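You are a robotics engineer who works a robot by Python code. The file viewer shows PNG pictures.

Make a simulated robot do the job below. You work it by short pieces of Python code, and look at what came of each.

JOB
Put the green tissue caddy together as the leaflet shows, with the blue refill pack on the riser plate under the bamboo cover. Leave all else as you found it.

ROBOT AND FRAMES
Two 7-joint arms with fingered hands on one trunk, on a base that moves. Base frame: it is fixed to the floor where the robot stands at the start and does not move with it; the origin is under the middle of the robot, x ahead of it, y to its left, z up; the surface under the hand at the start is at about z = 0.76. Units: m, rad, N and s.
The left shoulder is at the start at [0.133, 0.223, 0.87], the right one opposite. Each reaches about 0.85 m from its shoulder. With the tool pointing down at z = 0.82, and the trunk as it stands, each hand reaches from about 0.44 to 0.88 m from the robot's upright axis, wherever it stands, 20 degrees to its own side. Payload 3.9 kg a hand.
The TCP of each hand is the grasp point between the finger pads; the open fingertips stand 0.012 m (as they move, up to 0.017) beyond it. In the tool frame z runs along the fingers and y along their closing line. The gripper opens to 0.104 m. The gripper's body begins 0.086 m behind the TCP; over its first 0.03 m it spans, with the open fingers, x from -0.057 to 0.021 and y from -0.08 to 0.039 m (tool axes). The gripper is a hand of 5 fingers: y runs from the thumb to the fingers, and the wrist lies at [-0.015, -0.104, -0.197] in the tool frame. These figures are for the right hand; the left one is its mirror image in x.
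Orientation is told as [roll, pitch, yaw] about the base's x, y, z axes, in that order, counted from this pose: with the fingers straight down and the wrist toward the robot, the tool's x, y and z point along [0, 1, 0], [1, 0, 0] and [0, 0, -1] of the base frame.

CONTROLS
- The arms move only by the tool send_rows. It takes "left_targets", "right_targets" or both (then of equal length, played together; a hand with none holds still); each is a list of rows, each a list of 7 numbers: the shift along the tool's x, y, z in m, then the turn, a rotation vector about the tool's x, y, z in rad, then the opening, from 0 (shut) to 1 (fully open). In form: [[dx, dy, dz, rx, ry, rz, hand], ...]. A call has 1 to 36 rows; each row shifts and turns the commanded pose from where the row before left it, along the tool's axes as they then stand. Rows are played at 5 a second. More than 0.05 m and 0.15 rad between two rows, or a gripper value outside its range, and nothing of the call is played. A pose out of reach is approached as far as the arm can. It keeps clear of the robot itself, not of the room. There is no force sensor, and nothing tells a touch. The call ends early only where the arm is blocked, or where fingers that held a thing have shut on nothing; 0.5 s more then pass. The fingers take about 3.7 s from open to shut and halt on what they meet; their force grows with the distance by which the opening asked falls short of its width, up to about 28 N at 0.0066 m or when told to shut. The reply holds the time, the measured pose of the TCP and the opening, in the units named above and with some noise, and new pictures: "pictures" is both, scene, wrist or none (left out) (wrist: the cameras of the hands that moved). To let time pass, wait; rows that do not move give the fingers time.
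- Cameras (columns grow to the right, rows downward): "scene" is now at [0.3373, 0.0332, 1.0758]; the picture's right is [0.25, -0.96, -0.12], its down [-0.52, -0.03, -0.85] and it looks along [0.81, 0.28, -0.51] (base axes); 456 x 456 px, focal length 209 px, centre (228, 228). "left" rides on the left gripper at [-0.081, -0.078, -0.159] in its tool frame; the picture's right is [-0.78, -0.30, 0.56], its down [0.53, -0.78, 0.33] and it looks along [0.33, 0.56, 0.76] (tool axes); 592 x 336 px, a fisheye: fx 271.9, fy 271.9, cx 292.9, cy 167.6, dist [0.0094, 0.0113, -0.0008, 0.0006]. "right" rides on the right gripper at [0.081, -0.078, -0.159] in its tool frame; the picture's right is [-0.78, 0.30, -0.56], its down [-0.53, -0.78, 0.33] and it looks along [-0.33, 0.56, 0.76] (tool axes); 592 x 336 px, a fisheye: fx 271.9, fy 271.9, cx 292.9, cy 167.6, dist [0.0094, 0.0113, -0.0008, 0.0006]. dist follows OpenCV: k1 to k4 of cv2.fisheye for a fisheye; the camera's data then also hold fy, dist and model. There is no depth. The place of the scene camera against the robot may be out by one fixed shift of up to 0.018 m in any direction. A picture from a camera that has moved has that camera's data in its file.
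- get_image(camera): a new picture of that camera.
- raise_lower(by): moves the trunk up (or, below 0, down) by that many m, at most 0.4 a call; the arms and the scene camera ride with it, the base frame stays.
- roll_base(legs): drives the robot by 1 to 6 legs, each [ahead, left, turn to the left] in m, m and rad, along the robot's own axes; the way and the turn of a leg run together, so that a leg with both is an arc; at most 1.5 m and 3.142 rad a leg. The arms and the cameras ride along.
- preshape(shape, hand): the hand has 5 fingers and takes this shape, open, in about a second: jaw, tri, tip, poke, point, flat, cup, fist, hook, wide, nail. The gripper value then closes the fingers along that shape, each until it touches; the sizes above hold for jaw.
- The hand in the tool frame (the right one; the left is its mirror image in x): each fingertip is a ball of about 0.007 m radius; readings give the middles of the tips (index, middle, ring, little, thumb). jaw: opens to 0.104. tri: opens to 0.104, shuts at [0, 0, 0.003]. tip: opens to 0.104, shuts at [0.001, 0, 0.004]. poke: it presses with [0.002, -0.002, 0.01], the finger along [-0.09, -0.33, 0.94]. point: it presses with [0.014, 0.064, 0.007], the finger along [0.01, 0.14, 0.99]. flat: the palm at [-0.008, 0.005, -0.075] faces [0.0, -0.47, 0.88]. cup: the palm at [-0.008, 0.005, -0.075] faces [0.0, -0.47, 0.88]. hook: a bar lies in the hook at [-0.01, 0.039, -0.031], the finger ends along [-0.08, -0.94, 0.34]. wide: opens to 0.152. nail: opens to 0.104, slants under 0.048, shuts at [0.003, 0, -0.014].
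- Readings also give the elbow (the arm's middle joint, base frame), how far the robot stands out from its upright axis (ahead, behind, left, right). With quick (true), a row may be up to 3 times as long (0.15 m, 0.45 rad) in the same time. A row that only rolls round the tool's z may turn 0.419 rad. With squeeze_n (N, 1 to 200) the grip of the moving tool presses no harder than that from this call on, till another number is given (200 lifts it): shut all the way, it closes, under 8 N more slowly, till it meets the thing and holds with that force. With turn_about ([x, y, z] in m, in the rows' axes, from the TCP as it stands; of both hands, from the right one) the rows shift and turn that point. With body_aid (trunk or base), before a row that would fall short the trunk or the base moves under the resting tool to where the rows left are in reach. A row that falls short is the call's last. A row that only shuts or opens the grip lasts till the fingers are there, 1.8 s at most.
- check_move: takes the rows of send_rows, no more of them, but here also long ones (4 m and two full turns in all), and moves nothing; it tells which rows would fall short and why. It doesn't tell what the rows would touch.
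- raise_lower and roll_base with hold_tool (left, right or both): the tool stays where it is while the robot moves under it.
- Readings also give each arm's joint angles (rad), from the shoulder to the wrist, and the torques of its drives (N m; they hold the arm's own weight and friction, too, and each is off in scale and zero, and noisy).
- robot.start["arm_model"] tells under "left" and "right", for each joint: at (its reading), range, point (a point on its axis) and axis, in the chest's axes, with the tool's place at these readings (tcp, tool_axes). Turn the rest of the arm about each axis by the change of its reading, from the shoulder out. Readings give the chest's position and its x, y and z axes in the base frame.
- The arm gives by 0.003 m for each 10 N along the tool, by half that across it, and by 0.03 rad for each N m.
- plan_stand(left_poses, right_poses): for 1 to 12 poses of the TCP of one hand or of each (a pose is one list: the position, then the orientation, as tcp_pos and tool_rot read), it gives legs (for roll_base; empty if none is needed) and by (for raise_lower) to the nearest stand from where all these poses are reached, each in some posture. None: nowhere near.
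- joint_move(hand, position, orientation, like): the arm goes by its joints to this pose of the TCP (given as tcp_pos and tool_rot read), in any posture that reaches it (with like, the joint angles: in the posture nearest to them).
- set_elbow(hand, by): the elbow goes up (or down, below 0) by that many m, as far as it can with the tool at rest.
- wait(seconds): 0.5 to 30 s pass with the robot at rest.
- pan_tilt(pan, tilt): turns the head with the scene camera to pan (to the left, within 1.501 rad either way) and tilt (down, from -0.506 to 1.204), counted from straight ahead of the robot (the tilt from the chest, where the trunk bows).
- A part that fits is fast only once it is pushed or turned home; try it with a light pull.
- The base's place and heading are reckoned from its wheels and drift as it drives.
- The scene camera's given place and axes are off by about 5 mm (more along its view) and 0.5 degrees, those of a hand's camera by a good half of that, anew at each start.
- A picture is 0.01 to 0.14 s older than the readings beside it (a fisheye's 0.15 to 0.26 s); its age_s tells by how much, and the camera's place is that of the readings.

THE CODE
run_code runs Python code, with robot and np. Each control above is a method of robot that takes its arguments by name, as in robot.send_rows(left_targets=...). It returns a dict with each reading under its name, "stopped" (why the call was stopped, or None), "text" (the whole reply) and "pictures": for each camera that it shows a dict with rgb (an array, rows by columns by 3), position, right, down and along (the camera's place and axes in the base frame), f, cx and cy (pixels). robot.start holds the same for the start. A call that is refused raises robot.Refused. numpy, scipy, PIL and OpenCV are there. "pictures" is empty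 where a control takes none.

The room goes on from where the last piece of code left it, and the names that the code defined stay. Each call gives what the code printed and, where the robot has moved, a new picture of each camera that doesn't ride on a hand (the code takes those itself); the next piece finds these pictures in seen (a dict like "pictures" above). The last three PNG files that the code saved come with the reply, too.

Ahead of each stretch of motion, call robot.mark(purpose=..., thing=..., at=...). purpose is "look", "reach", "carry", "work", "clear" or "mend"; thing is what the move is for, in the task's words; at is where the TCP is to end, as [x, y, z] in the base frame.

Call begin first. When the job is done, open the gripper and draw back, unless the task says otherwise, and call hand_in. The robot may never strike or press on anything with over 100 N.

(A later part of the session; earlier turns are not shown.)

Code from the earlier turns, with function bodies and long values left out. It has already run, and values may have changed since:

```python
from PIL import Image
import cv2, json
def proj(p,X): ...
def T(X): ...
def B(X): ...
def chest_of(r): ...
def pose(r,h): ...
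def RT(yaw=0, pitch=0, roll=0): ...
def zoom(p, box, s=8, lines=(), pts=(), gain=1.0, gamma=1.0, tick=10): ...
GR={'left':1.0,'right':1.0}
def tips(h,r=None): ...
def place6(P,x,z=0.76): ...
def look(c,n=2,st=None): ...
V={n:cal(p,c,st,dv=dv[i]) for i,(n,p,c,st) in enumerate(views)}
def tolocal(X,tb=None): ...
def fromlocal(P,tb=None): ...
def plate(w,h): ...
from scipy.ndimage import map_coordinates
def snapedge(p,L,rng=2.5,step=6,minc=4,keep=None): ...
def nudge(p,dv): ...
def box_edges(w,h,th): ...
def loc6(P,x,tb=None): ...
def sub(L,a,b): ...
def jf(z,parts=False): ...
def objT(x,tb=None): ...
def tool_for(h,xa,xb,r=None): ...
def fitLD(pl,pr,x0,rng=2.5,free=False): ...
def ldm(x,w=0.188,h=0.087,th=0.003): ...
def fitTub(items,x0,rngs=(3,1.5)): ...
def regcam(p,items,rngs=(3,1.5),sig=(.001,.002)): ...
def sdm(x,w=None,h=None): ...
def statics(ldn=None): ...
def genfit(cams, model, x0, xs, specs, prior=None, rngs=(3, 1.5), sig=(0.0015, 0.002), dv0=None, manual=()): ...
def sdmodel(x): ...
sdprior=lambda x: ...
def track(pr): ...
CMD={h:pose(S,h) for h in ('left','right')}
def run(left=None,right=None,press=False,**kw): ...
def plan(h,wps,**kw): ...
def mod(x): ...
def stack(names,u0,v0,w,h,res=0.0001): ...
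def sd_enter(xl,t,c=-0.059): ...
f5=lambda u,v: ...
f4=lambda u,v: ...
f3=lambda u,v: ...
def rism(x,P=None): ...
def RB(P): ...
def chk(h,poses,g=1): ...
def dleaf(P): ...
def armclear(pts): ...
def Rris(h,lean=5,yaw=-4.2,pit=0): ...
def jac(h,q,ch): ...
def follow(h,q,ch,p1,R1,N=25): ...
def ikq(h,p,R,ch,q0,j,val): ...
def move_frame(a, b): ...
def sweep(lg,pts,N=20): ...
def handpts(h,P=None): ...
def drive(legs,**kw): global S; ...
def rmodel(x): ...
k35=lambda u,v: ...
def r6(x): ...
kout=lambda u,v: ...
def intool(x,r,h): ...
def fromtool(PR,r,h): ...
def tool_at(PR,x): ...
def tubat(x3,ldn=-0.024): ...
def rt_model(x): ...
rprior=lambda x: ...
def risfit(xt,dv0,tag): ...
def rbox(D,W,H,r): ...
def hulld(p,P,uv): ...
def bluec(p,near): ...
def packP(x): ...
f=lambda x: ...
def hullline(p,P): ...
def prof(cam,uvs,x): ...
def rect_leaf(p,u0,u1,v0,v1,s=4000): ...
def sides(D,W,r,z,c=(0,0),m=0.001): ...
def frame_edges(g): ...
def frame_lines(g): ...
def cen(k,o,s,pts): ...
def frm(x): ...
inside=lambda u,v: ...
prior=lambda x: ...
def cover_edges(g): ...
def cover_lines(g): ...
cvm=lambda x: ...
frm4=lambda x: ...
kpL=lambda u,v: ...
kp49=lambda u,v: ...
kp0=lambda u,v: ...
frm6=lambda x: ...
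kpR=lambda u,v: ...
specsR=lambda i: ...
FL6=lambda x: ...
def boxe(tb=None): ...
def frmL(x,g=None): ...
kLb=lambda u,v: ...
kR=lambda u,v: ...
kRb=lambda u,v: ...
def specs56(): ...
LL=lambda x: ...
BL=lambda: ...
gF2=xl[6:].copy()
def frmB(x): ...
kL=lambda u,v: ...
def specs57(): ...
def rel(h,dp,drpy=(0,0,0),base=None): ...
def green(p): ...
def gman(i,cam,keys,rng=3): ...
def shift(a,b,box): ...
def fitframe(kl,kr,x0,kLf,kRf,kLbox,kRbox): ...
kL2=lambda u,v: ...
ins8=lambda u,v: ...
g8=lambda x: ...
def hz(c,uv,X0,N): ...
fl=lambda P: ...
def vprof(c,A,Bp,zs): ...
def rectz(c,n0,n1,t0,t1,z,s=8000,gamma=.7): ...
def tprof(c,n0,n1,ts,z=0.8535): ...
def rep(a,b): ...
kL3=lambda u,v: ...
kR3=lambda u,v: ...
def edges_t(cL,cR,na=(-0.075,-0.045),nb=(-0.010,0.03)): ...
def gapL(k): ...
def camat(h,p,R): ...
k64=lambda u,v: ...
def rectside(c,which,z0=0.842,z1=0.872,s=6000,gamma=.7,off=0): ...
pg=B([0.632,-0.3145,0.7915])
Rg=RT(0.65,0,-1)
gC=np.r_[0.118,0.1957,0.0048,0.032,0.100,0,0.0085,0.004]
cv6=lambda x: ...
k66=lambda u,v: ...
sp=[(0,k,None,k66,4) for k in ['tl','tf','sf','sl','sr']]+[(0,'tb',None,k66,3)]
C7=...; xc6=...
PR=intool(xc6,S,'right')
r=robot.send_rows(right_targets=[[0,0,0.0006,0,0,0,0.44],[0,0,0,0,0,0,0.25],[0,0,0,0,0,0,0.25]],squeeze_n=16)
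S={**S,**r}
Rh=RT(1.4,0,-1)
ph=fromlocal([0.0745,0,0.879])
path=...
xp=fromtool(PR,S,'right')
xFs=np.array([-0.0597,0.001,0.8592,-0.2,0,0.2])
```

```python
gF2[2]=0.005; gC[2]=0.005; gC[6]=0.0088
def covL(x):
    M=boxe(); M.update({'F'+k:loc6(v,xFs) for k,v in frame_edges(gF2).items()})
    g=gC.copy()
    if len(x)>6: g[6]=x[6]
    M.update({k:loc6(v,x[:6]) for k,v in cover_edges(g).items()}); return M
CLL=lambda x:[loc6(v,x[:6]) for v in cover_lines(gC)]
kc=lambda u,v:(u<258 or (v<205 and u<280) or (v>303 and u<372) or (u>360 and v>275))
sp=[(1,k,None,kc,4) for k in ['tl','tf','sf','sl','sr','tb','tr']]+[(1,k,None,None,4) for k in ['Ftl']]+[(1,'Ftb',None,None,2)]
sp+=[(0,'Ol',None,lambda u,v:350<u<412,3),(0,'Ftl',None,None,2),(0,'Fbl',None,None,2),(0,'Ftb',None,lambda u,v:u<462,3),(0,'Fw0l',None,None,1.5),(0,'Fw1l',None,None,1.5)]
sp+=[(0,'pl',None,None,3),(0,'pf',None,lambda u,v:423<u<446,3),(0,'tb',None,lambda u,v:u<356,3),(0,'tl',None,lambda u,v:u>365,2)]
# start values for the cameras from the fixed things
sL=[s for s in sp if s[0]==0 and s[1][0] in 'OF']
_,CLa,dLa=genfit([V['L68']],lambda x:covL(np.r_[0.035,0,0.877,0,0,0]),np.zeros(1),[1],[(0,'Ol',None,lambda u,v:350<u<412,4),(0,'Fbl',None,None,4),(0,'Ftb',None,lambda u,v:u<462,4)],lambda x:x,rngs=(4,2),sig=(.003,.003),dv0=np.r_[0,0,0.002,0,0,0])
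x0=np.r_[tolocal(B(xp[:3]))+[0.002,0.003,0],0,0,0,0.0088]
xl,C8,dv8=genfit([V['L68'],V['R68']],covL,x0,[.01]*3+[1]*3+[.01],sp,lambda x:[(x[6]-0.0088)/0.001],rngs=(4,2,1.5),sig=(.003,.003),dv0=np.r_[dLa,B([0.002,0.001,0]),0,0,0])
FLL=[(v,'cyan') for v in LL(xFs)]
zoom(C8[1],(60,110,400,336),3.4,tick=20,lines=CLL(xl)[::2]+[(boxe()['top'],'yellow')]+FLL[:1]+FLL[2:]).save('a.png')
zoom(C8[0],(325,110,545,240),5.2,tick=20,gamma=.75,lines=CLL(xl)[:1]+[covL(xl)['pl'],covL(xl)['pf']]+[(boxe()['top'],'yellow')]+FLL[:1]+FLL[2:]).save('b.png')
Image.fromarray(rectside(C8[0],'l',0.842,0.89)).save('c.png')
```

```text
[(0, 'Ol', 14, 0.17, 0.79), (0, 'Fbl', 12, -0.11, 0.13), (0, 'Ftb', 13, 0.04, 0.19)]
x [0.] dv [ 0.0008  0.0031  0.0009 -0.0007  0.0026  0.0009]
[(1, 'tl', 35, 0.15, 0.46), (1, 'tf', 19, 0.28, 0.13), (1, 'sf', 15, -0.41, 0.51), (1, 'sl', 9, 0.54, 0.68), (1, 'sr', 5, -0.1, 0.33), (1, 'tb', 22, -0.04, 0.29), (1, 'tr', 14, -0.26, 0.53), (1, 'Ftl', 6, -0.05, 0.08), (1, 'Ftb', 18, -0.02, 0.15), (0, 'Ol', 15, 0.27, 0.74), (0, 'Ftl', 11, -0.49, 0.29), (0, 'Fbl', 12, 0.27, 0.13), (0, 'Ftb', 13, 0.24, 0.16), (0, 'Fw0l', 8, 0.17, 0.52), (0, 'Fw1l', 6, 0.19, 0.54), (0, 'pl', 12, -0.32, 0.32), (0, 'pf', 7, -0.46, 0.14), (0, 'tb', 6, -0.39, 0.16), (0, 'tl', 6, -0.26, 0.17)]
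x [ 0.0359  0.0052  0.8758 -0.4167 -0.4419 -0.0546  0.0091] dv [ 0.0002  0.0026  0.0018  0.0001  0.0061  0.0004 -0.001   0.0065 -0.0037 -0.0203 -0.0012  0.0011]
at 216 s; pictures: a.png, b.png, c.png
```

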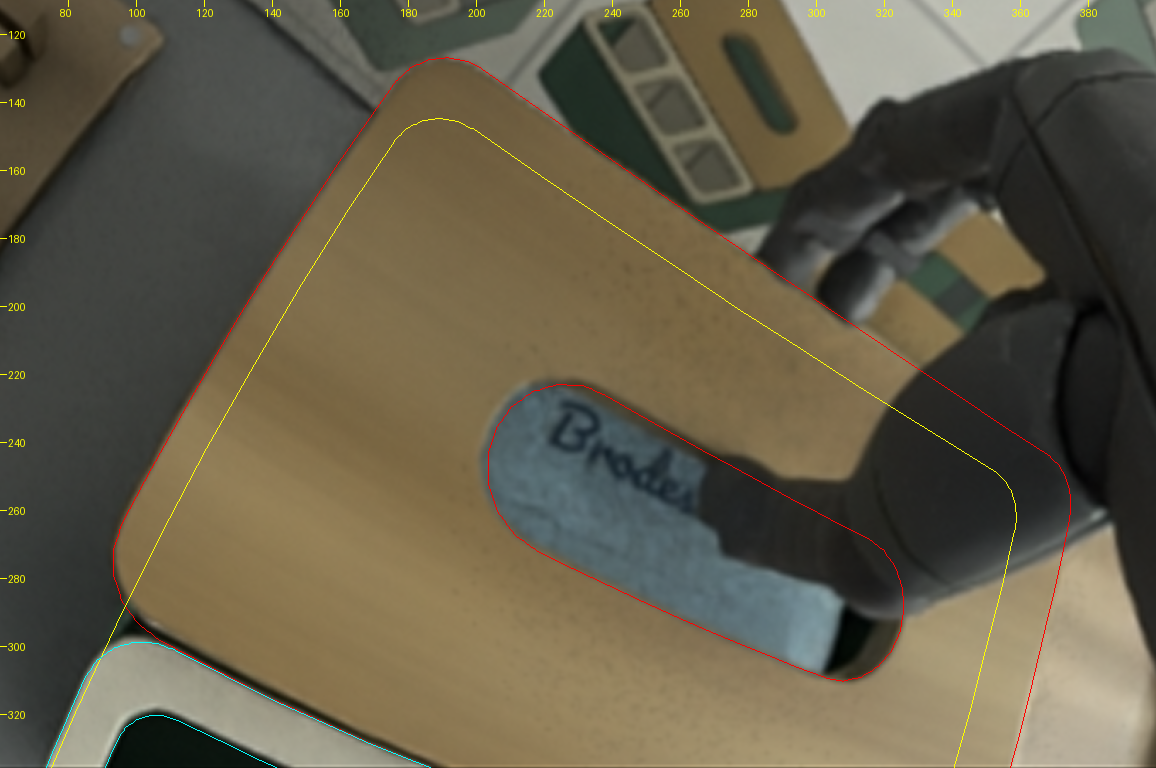

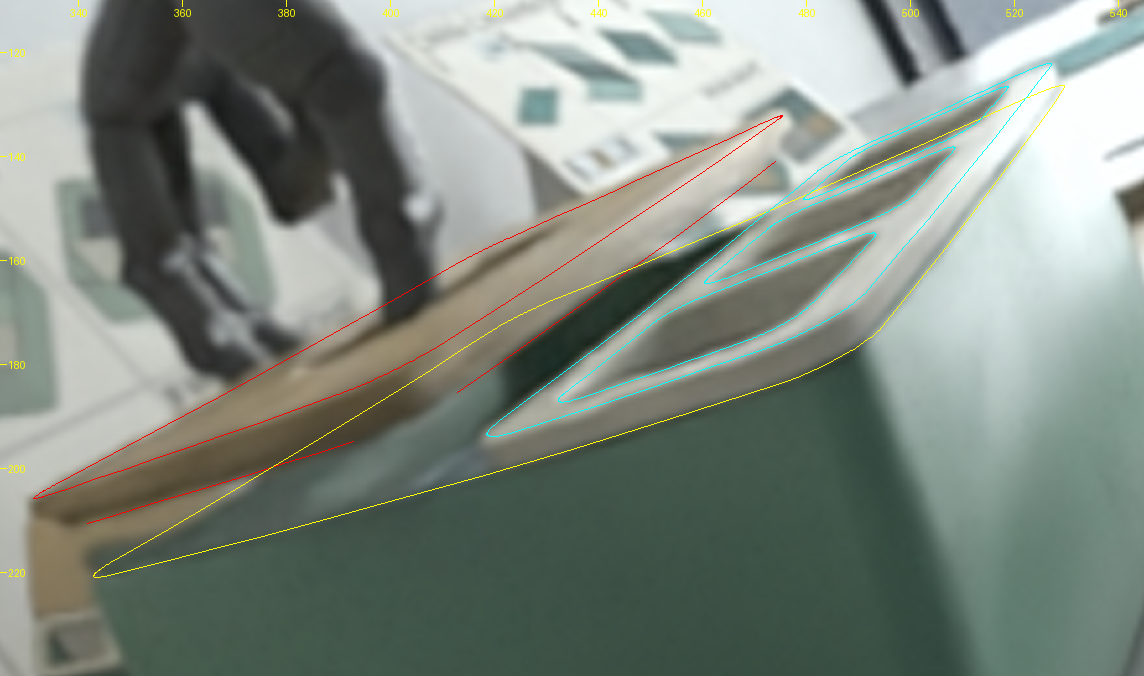

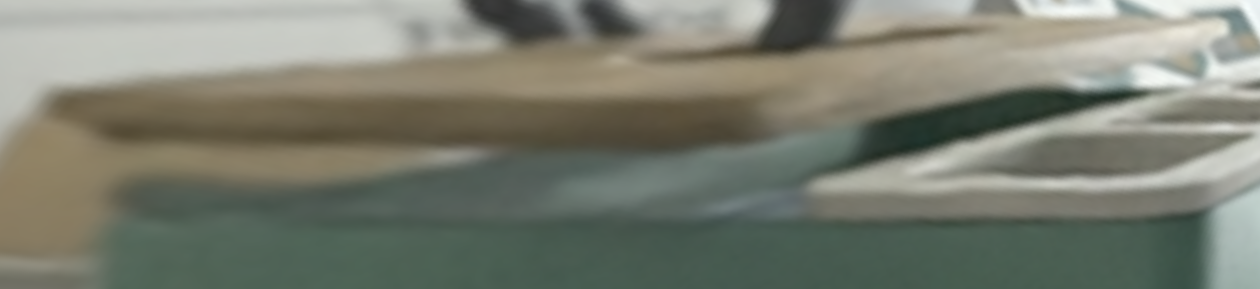

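```python
xg=np.array([0.0359,0.0006,0.8645,-0.1,-0.2,0.1])
p1,R1=tool_for('right',xl[:6],xg)
pm,Rm=pose(S,'right'); print('shift',T(p1-pm),'cmd-meas',T(CMD['right'][0]-pm))
run(right=plan('right',[(p1+[0,0,0.004],R1,None,0.005),(p1,R1,None,0.004)],sm=1.5))
V['R69']=look('right',3); V['L69']=look('left',3)
def fitcov(kl,kr,x0):
    sp=[(1,k,None,kc,4) for k in ['tl','sf','sl','sr','tb','tr']]+[(1,k,None,None,4) for k in ['Ftl']]+[(1,'Ftb',None,None,1.5),(1,'tf',None,None,1.5)]
    sp+=[(0,'Ftl',None,None,1.5),(0,'Fbl',None,None,1.5),(0,'Fw0l',None,None,1.5),(0,'Fw1l',None,None,1.5)]
    sp+=[(0,'tb',None,lambda u,v:u<356,3),(0,'tl',None,lambda u,v:u>365,2.5),(0,'tr',None,lambda u,v:420<u<437,2.5)]
    return genfit([nudge(V[kl],dv8[:6]),V[kr]],covL,np.array(x0,float),[.01]*3+[1]*3,sp,None,rngs=(4,2,1.5),sig=(.002,.001),dv0=np.r_[np.zeros(6),B([0.001,0.002,0]),0,0,0])
xl2,C9,dv9=fitcov('L69','R69',xg)
zoom(C9[1],(60,110,400,336),3.4,tick=20,lines=CLL(xl2)[::2]+FLL[:1]+FLL[2:]).save('a.png')
zoom(C9[1],(65,240,200,336),8,tick=20,gamma=.7).save('b.png')
Image.fromarray(np.vstack([rectside(C9[0],'l',0.842,0.885),np.array(zoom(C9[0],(325,115,535,235),6,tick=20,gamma=.75))])).save('c.png')
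```

```text
shift [ 0.0001 -0.0045 -0.0114] cmd-meas [-0.     -0.0002  0.0006]
t 216.9 stopped None
left tcp(T) [0.4891 0.1569 0.8821] rpy(T) [-14.73 -63.03 -34.99] w 0.0833 q [0.314, 0.337, -0.312, 1.052, 2.37, -1.093, -1.881] elb [0.0733 0.2744 0.9739]
right tcp(T) [ 0.5668 -0.0358  0.8671] rpy(T) [-1.03 -0.11  1.34] w 0.0362 q [0.538, 0.208, -0.703, 1.587, -0.026, -1.485, 0.908] elb [ 0.2927 -0.2905  0.9943]
base [ 0.037  -0.0774] 15.43 trunk [-0.38, 0.012] out [0.581, 0.31, 0.394, 0.351]
right meas-cmd mm [-1.1 -0.5  0.4] deg [-0.2  -0.25 -0.16]
[(1, 'tl', 37, 0.14, 0.33), (1, 'sf', 15, -0.21, 0.32), (1, 'sl', 12, 0.66, 0.66), (1, 'sr', 5, 0.04, 0.24), (1, 'tb', 22, -0.04, 0.38), (1, 'tr', 14, -0.04, 0.48), (1, 'Ftl', 6, 0.01, 0.09), (1, 'Ftb', 19, -0.01, 0.13), (1, 'tf', 17, 0.23, 0.36), (0, 'Ftl', 12, -0.38, 0.19), (0, 'Fbl', 12, 0.4, 0.14), (0, 'Fw0l', 8, -0.06, 0.17), (0, 'Fw1l', 6, 0.07, 0.14), (0, 'tb', 3, -0.36, 0.3), (0, 'tl', 9, -0.08, 0.19), (0, 'tr', 3, -0.22, 0.43)]
x [ 0.0357 -0.0015  0.8632  0.5516 -1.0276 -0.3517] dv [-0.0005 -0.     -0.0001  0.     -0.     -0.     -0.0008  0.0022 -0.0034  0.0001  0.     -0.    ]
at 217 s; pictures: scene, a.png, b.png, c.png
```

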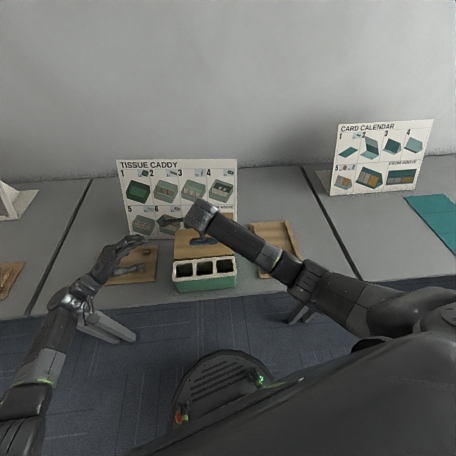

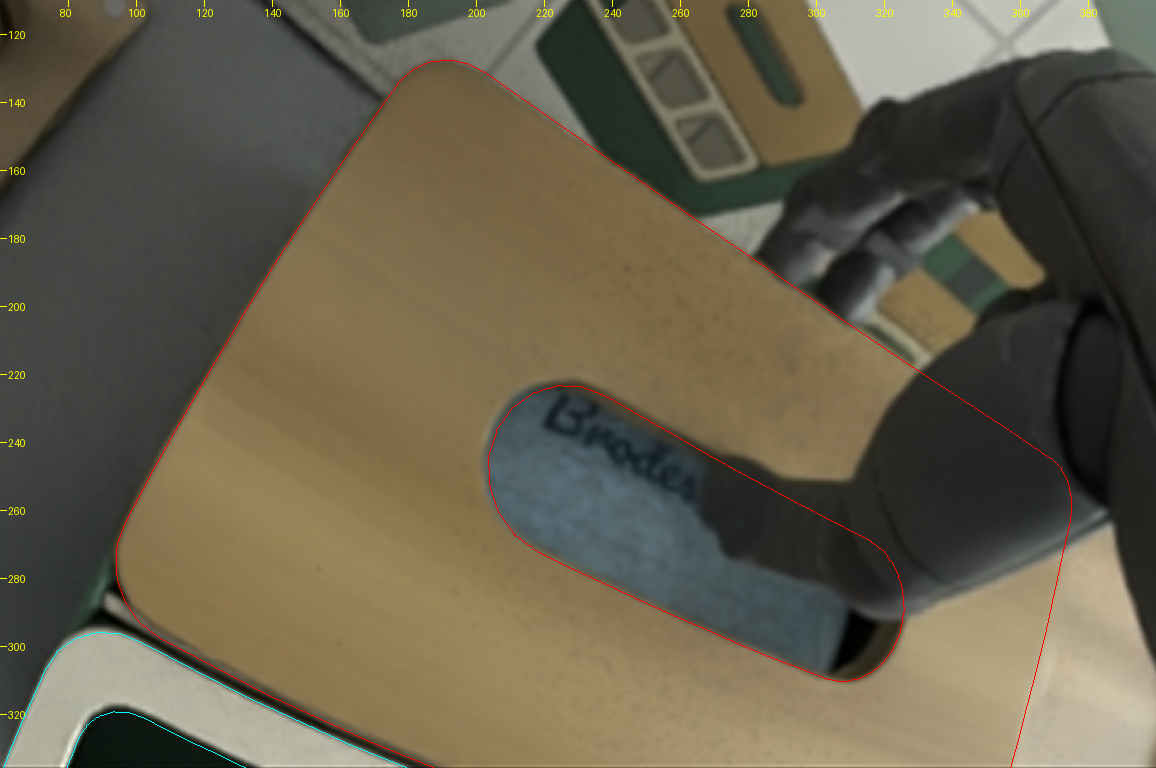

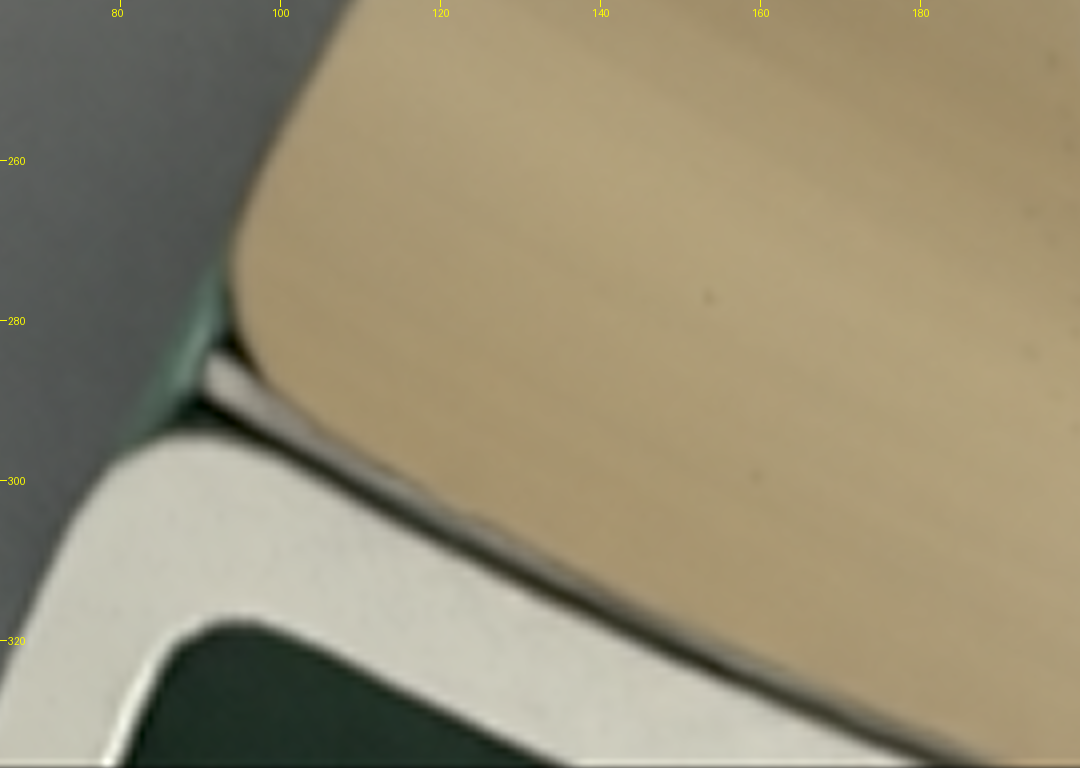

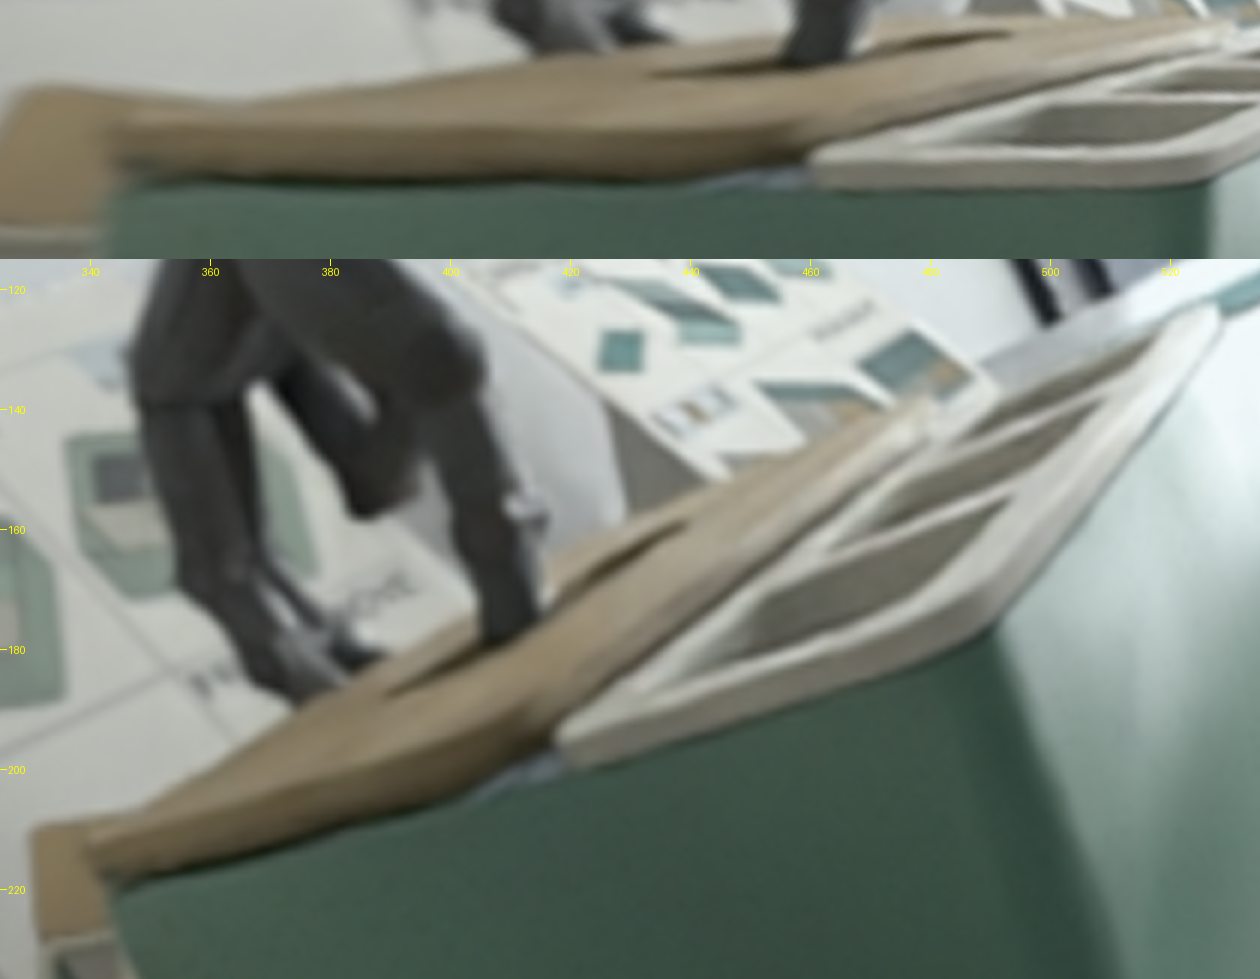

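```python
def edge_at(c,A,Bp,dirn,rng=0.004,ch=None):
    ds=np.arange(-rng,rng,0.0001); pr=[]
    for d in ds:
        uv=proj(c,fromlocal(np.linspace(A,Bp,25)+d*np.array(dirn)))
        pr.append([map_coordinates(c['img'][...,k],[uv[:,1]-.5,uv[:,0]-.5],order=1).mean() for k in range(3)])
    pr=np.array(pr); g=np.linalg.norm(pr[10:]-pr[:-10],axis=1); j=g.argmax(); w=np.clip(g-0.7*g[j],0,None); w[np.abs(np.arange(len(g))-j)>10]=0
    return round(float((w@ds[5:-5])/w.sum()+np.dot(A,dirn))*1000,2)
def covedges(c,z):
    print('cover left edge',[edge_at(c,[n,0.097,z],[n+0.02,0.097,z],[0,1,0]) for n in (-0.009,0.015,0.04,0.06)])
    print('cover right edge',[edge_at(c,[n,-0.098,z],[n+0.02,-0.098,z],[0,1,0]) for n in (0.02,0.04)])
    print('frame left edge',edge_at(c,[-0.055,0.097,0.859],[-0.04,0.097,0.859],[0,1,0]))
    ts=np.arange(0.091,0.1021,0.0005); print((ts*1000).round(1)); print(tprof(c,-0.022,-0.0195,ts).T.round(0))
covedges(C9[1],0.864)
rectz(C9[1],-0.06,0.1,0.0,0.11,0.8535,s=6000).save('a.png')
print(tolocal(C9[1]['position']))
```

```text
cover left edge [96.57, 96.38, 96.15, 95.77]
cover right edge [-96.72, -97.86]
frame left edge 98.09
[ 91.   91.5  92.   92.5  93.   93.5  94.   94.5  95.   95.5  96.   96.5  97.   97.5  98.   98.5  99.   99.5 100.  100.5 101.  101.5 102. ]
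[[100.  88.  74.  63.  51.  42.  36.  33.  37.  51.  67.  66.  54.  48.  47.  47.  48.  48.  49.  49.  48.  48.  49.]
 [ 86.  77.  66.  57.  48.  41.  37.  37.  46.  65.  86.  86.  72.  62.  56.  53.  52.  52.  52.  52.  52.  52.  52.]
 [ 61.  55.  47.  41.  34.  31.  29.  30.  39.  56.  75.  74.  62.  54.  50.  49.  49.  49.  49.  50.  49.  49.  50.]]
[-0.0026  0.0843  1.0222]
at 217 s; pictures: a.png
```

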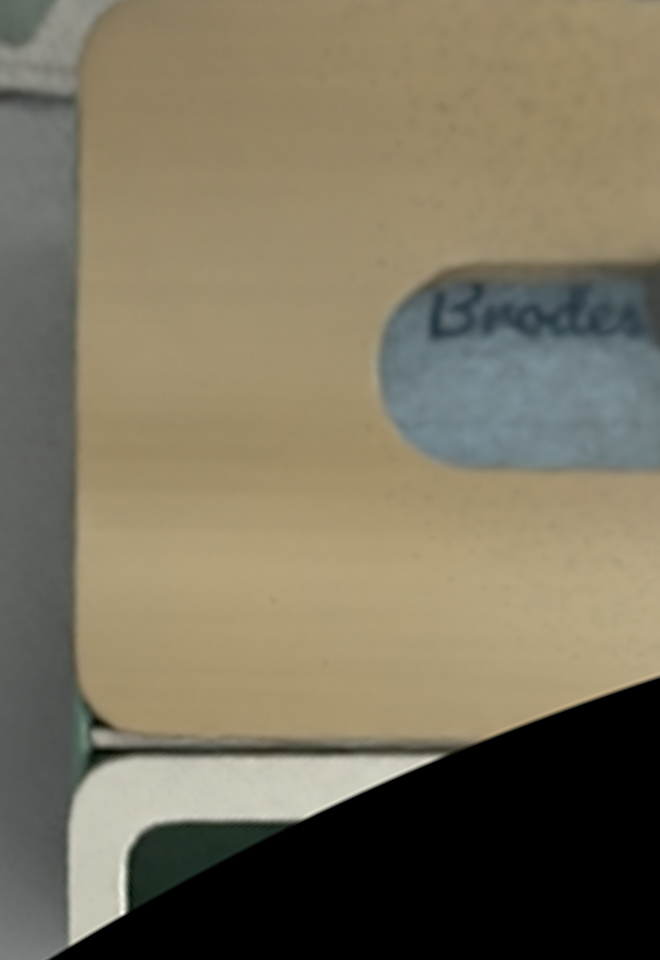

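```python
pa,Ra=rel('right',[-0.0008,0.0013,-0.0004],(0,0,0.4)); pb,Rb_=rel('right',[-0.0008,0.0013,-0.0036],(0,-0.3,0.4))
pm0=pose(S,'right')[0]; tq0=np.array(S['right_joint torques'])
run(right=plan('right',[(pa,Ra,None,0.002,1),(pb,Rb_,None,0.002,1.5)],sm=1),press=True)
print('moved',T(pose(S,'right')[0]-pm0),S['right_fingertips'])
V['R70']=look('right',3); V['L70']=look('left',3)
xl3,C9,dv9=fitcov('L70','R70',[0.0352,0,0.8603,0.2,-1,0])
covedges(C9[1],0.8605)
zoom(C9[1],(60,110,400,336),3.4,tick=20,gamma=.8).save('a.png')
Image.fromarray(np.vstack([rectside(C9[0],'l',0.842,0.885),np.array(zoom(C9[0],(325,115,535,235),6,tick=20,gamma=.75))])).save('c.png')
```

```text
t 217.9 stopped None
left tcp(T) [0.4891 0.157  0.8821] rpy(T) [-14.73 -63.03 -34.99] w 0.0833 q [0.314, 0.337, -0.314, 1.052, 2.37, -1.093, -1.881] elb [0.0693 0.274  0.9748]
right tcp(T) [ 0.5679 -0.0337  0.8655] rpy(T) [-0.69 -0.17  1.85] w 0.036 q [0.532, 0.209, -0.703, 1.583, -0.023, -1.468, 0.906] elb [ 0.2927 -0.2901  0.9943]
base [ 0.037  -0.0774] 15.43 trunk [-0.38, 0.012] out [0.582, 0.31, 0.394, 0.351]
right meas-cmd mm [1.2 0.5 2.3] deg [0.21 0.09 0.01]
moved [ 0.0011  0.0021 -0.0016] [[0.0093, 0.026, 0.0038], [-0.0078, 0.026, 0.004], [-0.0247, -0.0041, -0.066], [-0.0367, -0.006, -0.0702], [0.0005, -0.0274, 0.0027]]
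[(1, 'tl', 38, 0.11, 0.29), (1, 'sf', 15, -0.18, 0.2), (1, 'sl', 11, 0.53, 0.59), (1, 'sr', 5, 0.13, 0.07), (1, 'tb', 22, -0.05, 0.3), (1, 'tr', 15, 0.02, 0.15), (1, 'Ftl', 6, 0.01, 0.1), (1, 'Ftb', 5, 0.08, 0.48), (1, 'tf', 17, 0.23, 0.42), (0, 'Ftl', 12, -0.43, 0.21), (0, 'Fbl', 12, 0.37, 0.11), (0, 'Fw0l', 8, -0.02, 0.28), (0, 'Fw1l', 5, 0.1, 0.16), (0, 'tb', 2, -0.68, 0.48), (0, 'tl', 9, -0.03, 0.19), (0, 'tr', 2, -0.87, 0.05)]
x [ 0.0381 -0.0018  0.8613  0.7201 -0.9373  1.5355] dv [-0.0006  0.0002 -0.0002 -0.0001 -0.0001 -0.      0.0003  0.0027 -0.0031  0.0002  0.0001 -0.    ]
cover left edge [95.26, 95.87, 96.46, 96.75]
cover right edge [-99.33, -99.18]
frame left edge 98.12
[ 91.   91.5  92.   92.5  93.   93.5  94.   94.5  95.   95.5  96.   96.5  97.   97.5  98.   98.5  99.   99.5 100.  100.5 101.  101.5 102. ]
[[72. 68. 67. 67. 67. 66. 62. 52. 38. 33. 40. 48. 50. 48. 46. 45. 45. 45. 46. 46. 46. 46. 46.]
 [65. 63. 63. 64. 65. 65. 62. 54. 45. 44. 54. 64. 67. 63. 57. 52. 50. 49. 49. 49. 49. 49. 49.]
 [51. 52. 53. 56. 56. 57. 54. 46. 36. 35. 45. 54. 56. 54. 50. 47. 47. 47. 47. 47. 47. 47. 48.]]
at 218 s; pictures: scene, a.png, c.png
```

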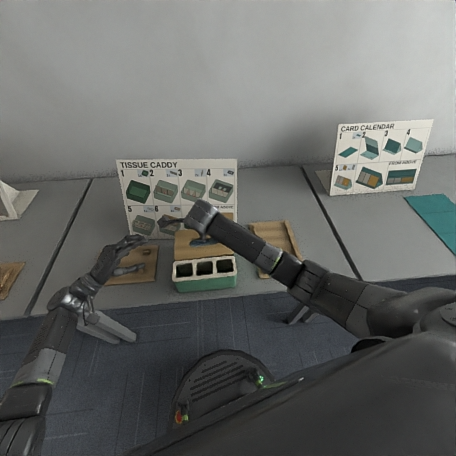

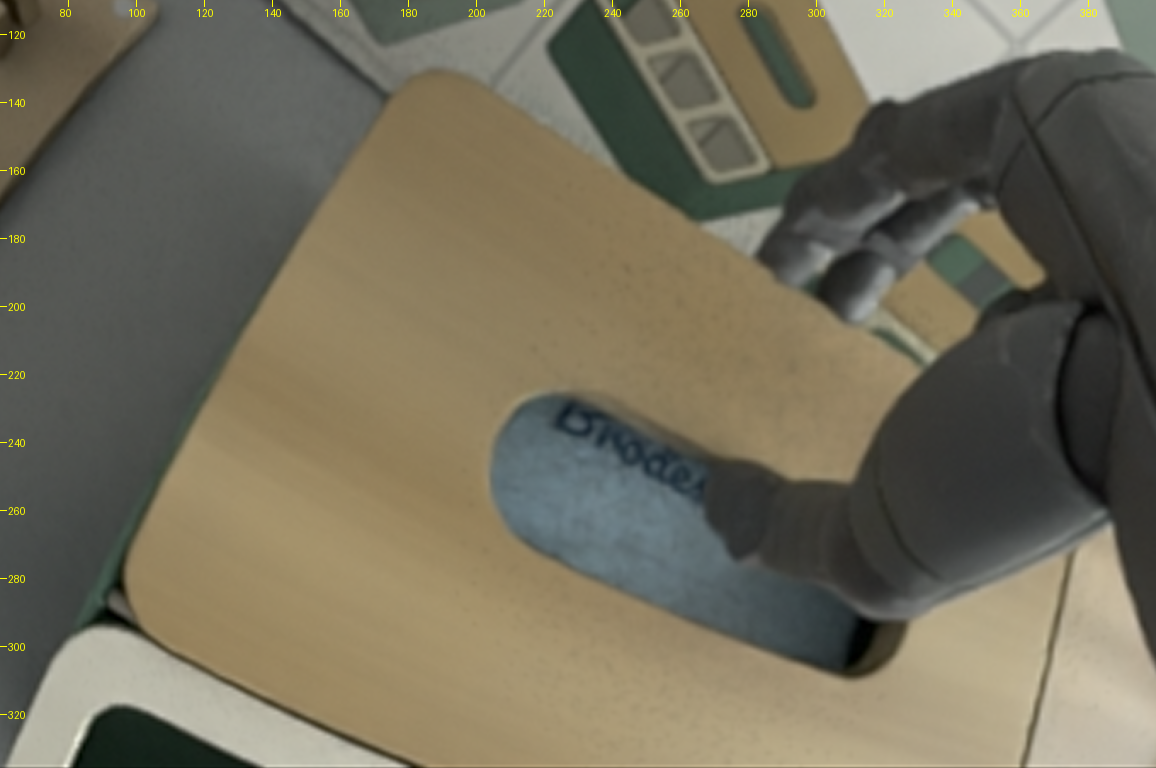

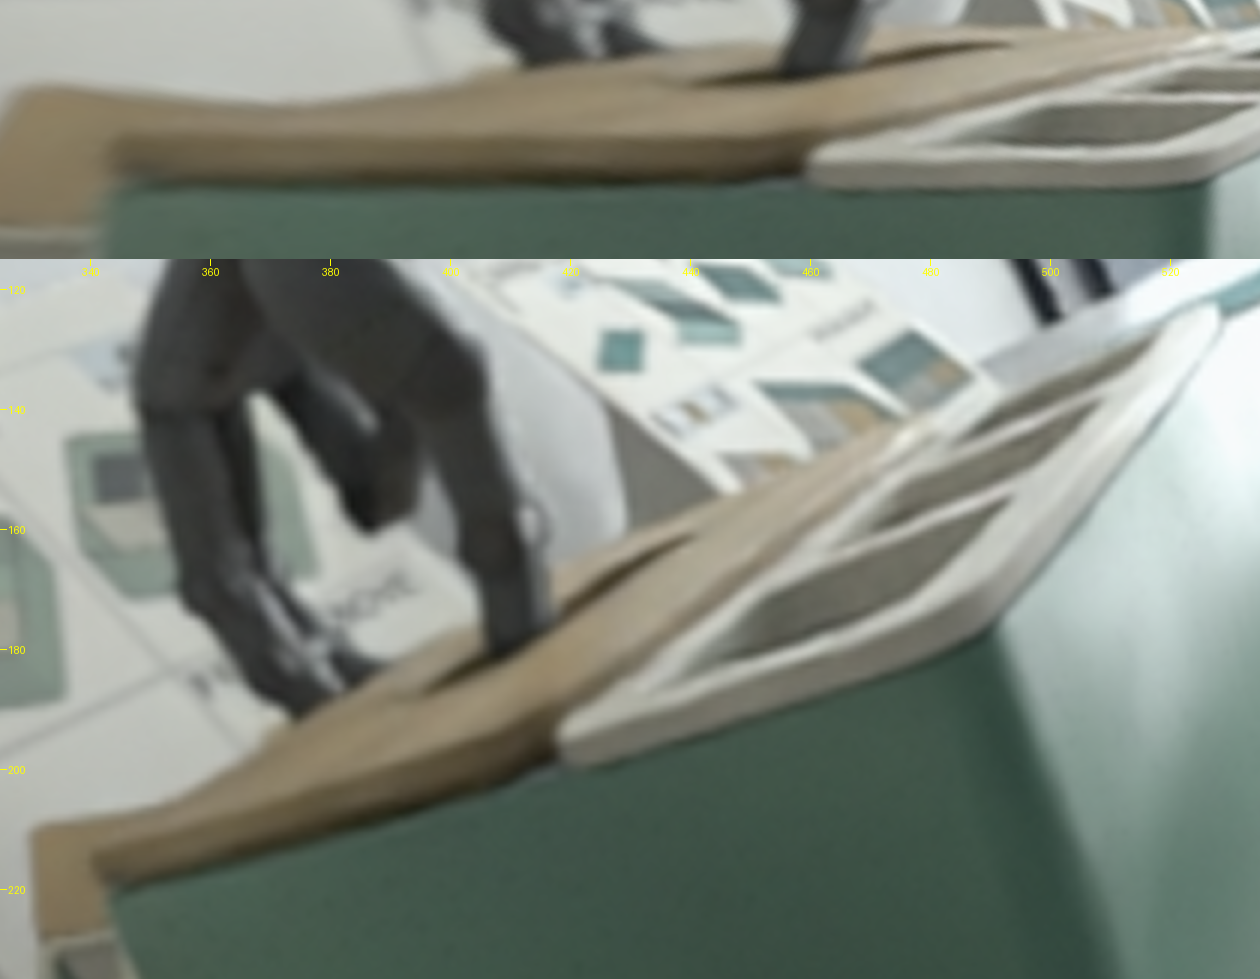

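```python
zoom(C9[1],(65,240,200,336),8,tick=20,gamma=.9,gain=1.4).save('b.png')
W=Image.new('RGB',(1340,1020))
c69=nudge(V['R69'],np.r_[-0.0008,0.0022,-0.0034,0,0,0])
W.paste(rectz(c69,-0.06,0.11,0.0,0.11,0.861,s=6000),(0,0)); W.paste(rectz(C9[1],-0.06,0.11,0.0,0.11,0.861,s=6000),(670,0)); W.save('a.png')
print(shift('R69','R70',(65,296,125,334)),shift('R69','R70',(225,100,300,150)),shift('L69','L70',(470,140,540,200)))
J=jac('right',np.array(S['right_joint angles']),chest_of(S)); print(T(np.linalg.lstsq(J[:3].T,np.array(S['right_joint torques'])-tq0,rcond=None)[0]))
```

```text
[ 1.02 -0.1 ] [3.33 0.38] [-0.05  0.01]
[ 0.2517 -0.6332 -1.6557]
at 218 s; pictures: b.png, a.png
```

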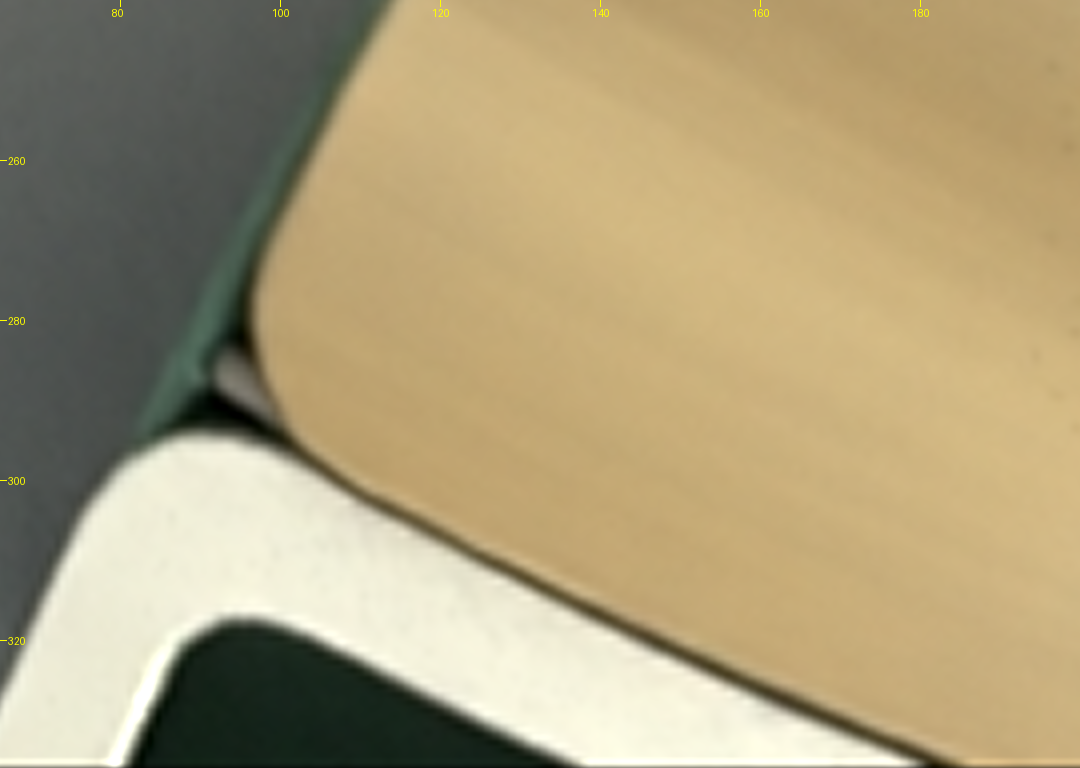

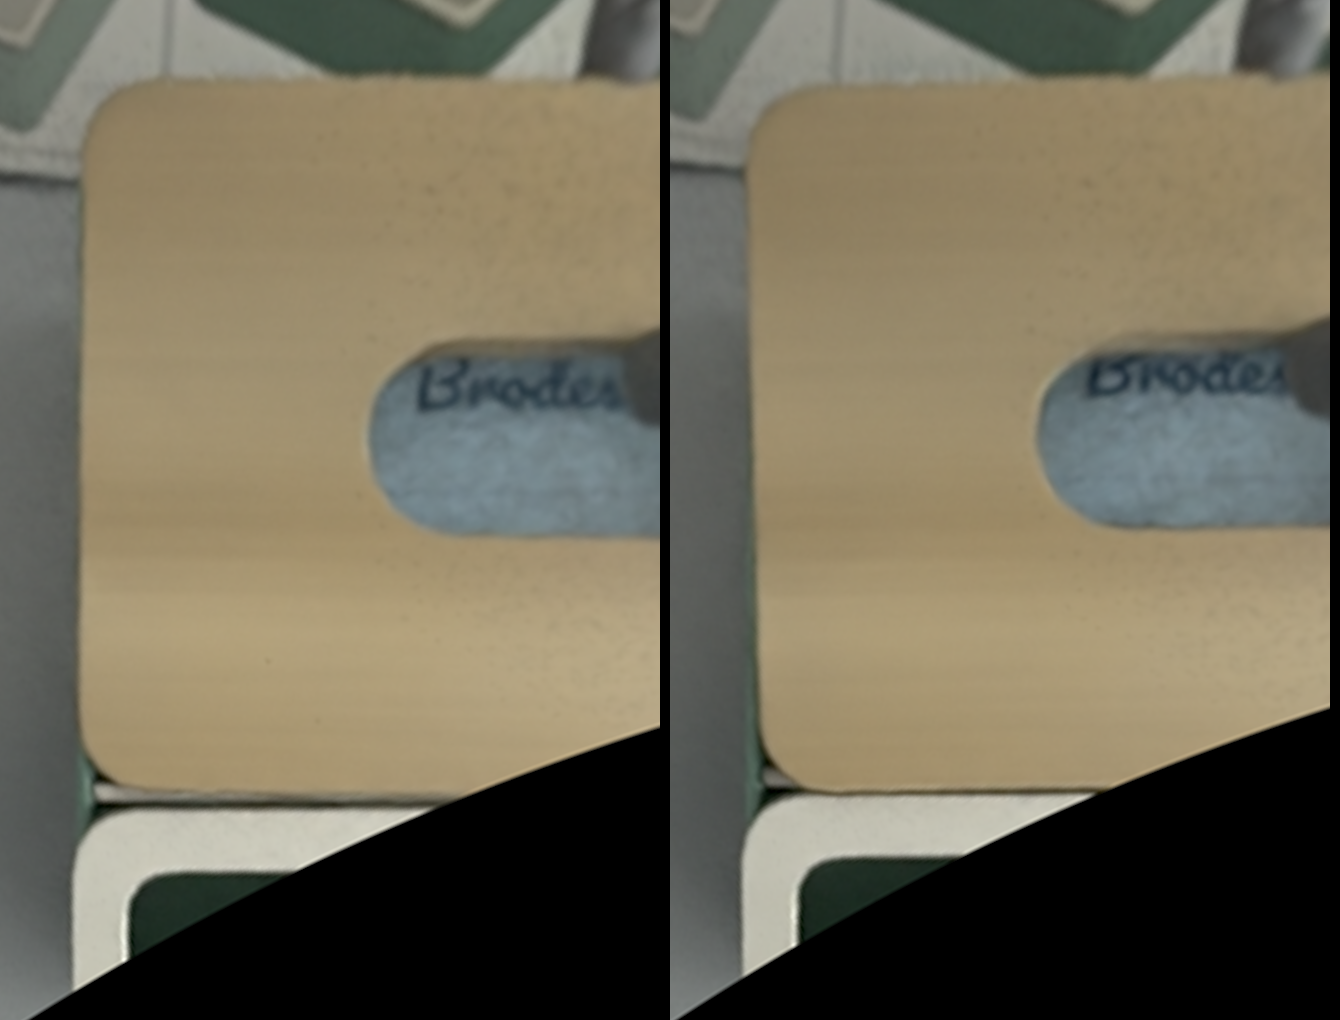

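```python
def fitcov(kl,kr,x0,kcf=kc):
    M0=lambda x:covL(np.array(x0,float))
    _,Cr,dr=genfit([V[kr]],M0,np.zeros(1),[1],[(0,k,None,None,5) for k in ['Ftl','Fw0b']],lambda x:x,rngs=(5,2),sig=(.002,.001),dv0=np.r_[-0.0008,0.0022,-0.002,0,0,0])
    sp=[(1,k,None,kcf,4) for k in ['tl','sf','sl','sr','tb','tr']]+[(1,k,None,None,2) for k in ['Ftl','Fw0b']]
    sp+=[(0,'Ftl',None,None,1.5),(0,'Fbl',None,None,1.5),(0,'Fw0l',None,None,1.5),(0,'Fw1l',None,None,1.5),(0,'Fw2l',None,None,1.5)]
    sp+=[(0,'tl',None,lambda u,v:u>350,2.5),(0,'tr',None,lambda u,v:420<u<462,2.5),(0,'Ftb',None,lambda u,v:u<462,1.5)]
    return genfit([nudge(V[kl],dv8[:6]),V[kr]],covL,np.array(x0,float),[.01]*3+[1]*3,sp,None,rngs=(4,2,1.5),sig=(.002,.001),dv0=np.r_[np.zeros(6),dr])
x69,_,_=fitcov('L69','R69',xl2)
xl3,C9,dv9=fitcov('L70','R70',[0.0357,-0.0015,0.8608,0.5,-1,1.2])
zoom(C9[1],(60,110,400,336),3.4,tick=20,gamma=.8,lines=CLL(xl3)[::2]+FLL[:1]+FLL[2:]).save('a.png')
seat=np.array([0.0352,0,0.859,0,0,0])
Image.fromarray(np.vstack([np.array(zoom(C9[0],(335,120,535,225),6,tick=20,gamma=1,lines=CLL(xl3)[::2]+FLL[:1])),np.array(zoom(C9[0],(410,128,510,170),12,tick=20,gamma=1.5))])).save('c.png')
```

```text
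[(0, 'Ftl', 7, 0.02, 0.09), (0, 'Fw0b', 7, -0.0, 0.03)]
x [0.] dv [-0.0009  0.0019  0.0002  0.      0.     -0.    ]
[(1, 'tl', 37, 0.09, 0.29), (1, 'sf', 15, 0.1, 0.21), (1, 'sl', 18, 0.63, 0.36), (1, 'sr', 5, -0.41, 0.41), (1, 'tb', 21, -0.11, 0.35), (1, 'tr', 14, 0.01, 0.39), (1, 'Ftl', 7, 0.02, 0.07), (1, 'Fw0b', 7, -0.0, 0.04), (0, 'Ftl', 12, -0.42, 0.18), (0, 'Fbl', 12, 0.33, 0.15), (0, 'Fw0l', 8, -0.08, 0.17), (0, 'Fw1l', 6, 0.07, 0.09), (0, 'Fw2l', 5, 0.4, 0.11), (0, 'tl', 13, 0.02, 0.42), (0, 'tr', 4, -0.75, 0.83), (0, 'Ftb', 12, 0.03, 0.14)]
x [ 0.0355 -0.0015  0.864  -0.0584 -1.3689 -0.7262] dv [ 0.0002  0.001   0.      0.0002 -0.0002  0.     -0.0012  0.0018 -0.0014  0.0002  0.0003  0.    ]
[(0, 'Ftl', 7, 0.02, 0.09), (0, 'Fw0b', 7, -0.01, 0.08)]
x [0.] dv [-0.0022  0.0013  0.0002  0.      0.     -0.    ]
[(1, 'tl', 37, 0.1, 0.19), (1, 'sf', 15, 0.08, 0.26), (1, 'sl', 18, 0.28, 0.5), (1, 'sr', 5, -0.32, 0.28), (1, 'tb', 23, -0.22, 0.34), (1, 'tr', 14, -0.1, 0.23), (1, 'Ftl', 7, 0.01, 0.1), (1, 'Fw0b', 7, -0.01, 0.09), (0, 'Ftl', 12, -0.41, 0.19), (0, 'Fbl', 12, 0.34, 0.15), (0, 'Fw0l', 8, -0.05, 0.22), (0, 'Fw1l', 6, 0.05, 0.1), (0, 'Fw2l', 5, 0.34, 0.13), (0, 'tl', 14, -0.08, 0.6), (0, 'tr', 9, 0.16, 0.57), (0, 'Ftb', 12, 0.06, 0.22)]
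x [ 0.0356 -0.0019  0.8628 -0.1674 -1.8117  1.1818] dv [ 0.0005  0.0009 -0.0001  0.0005 -0.0001  0.     -0.0022  0.0013 -0.0003 -0.0001  0.0002  0.    ]
at 218 s; pictures: a.png, c.png
```

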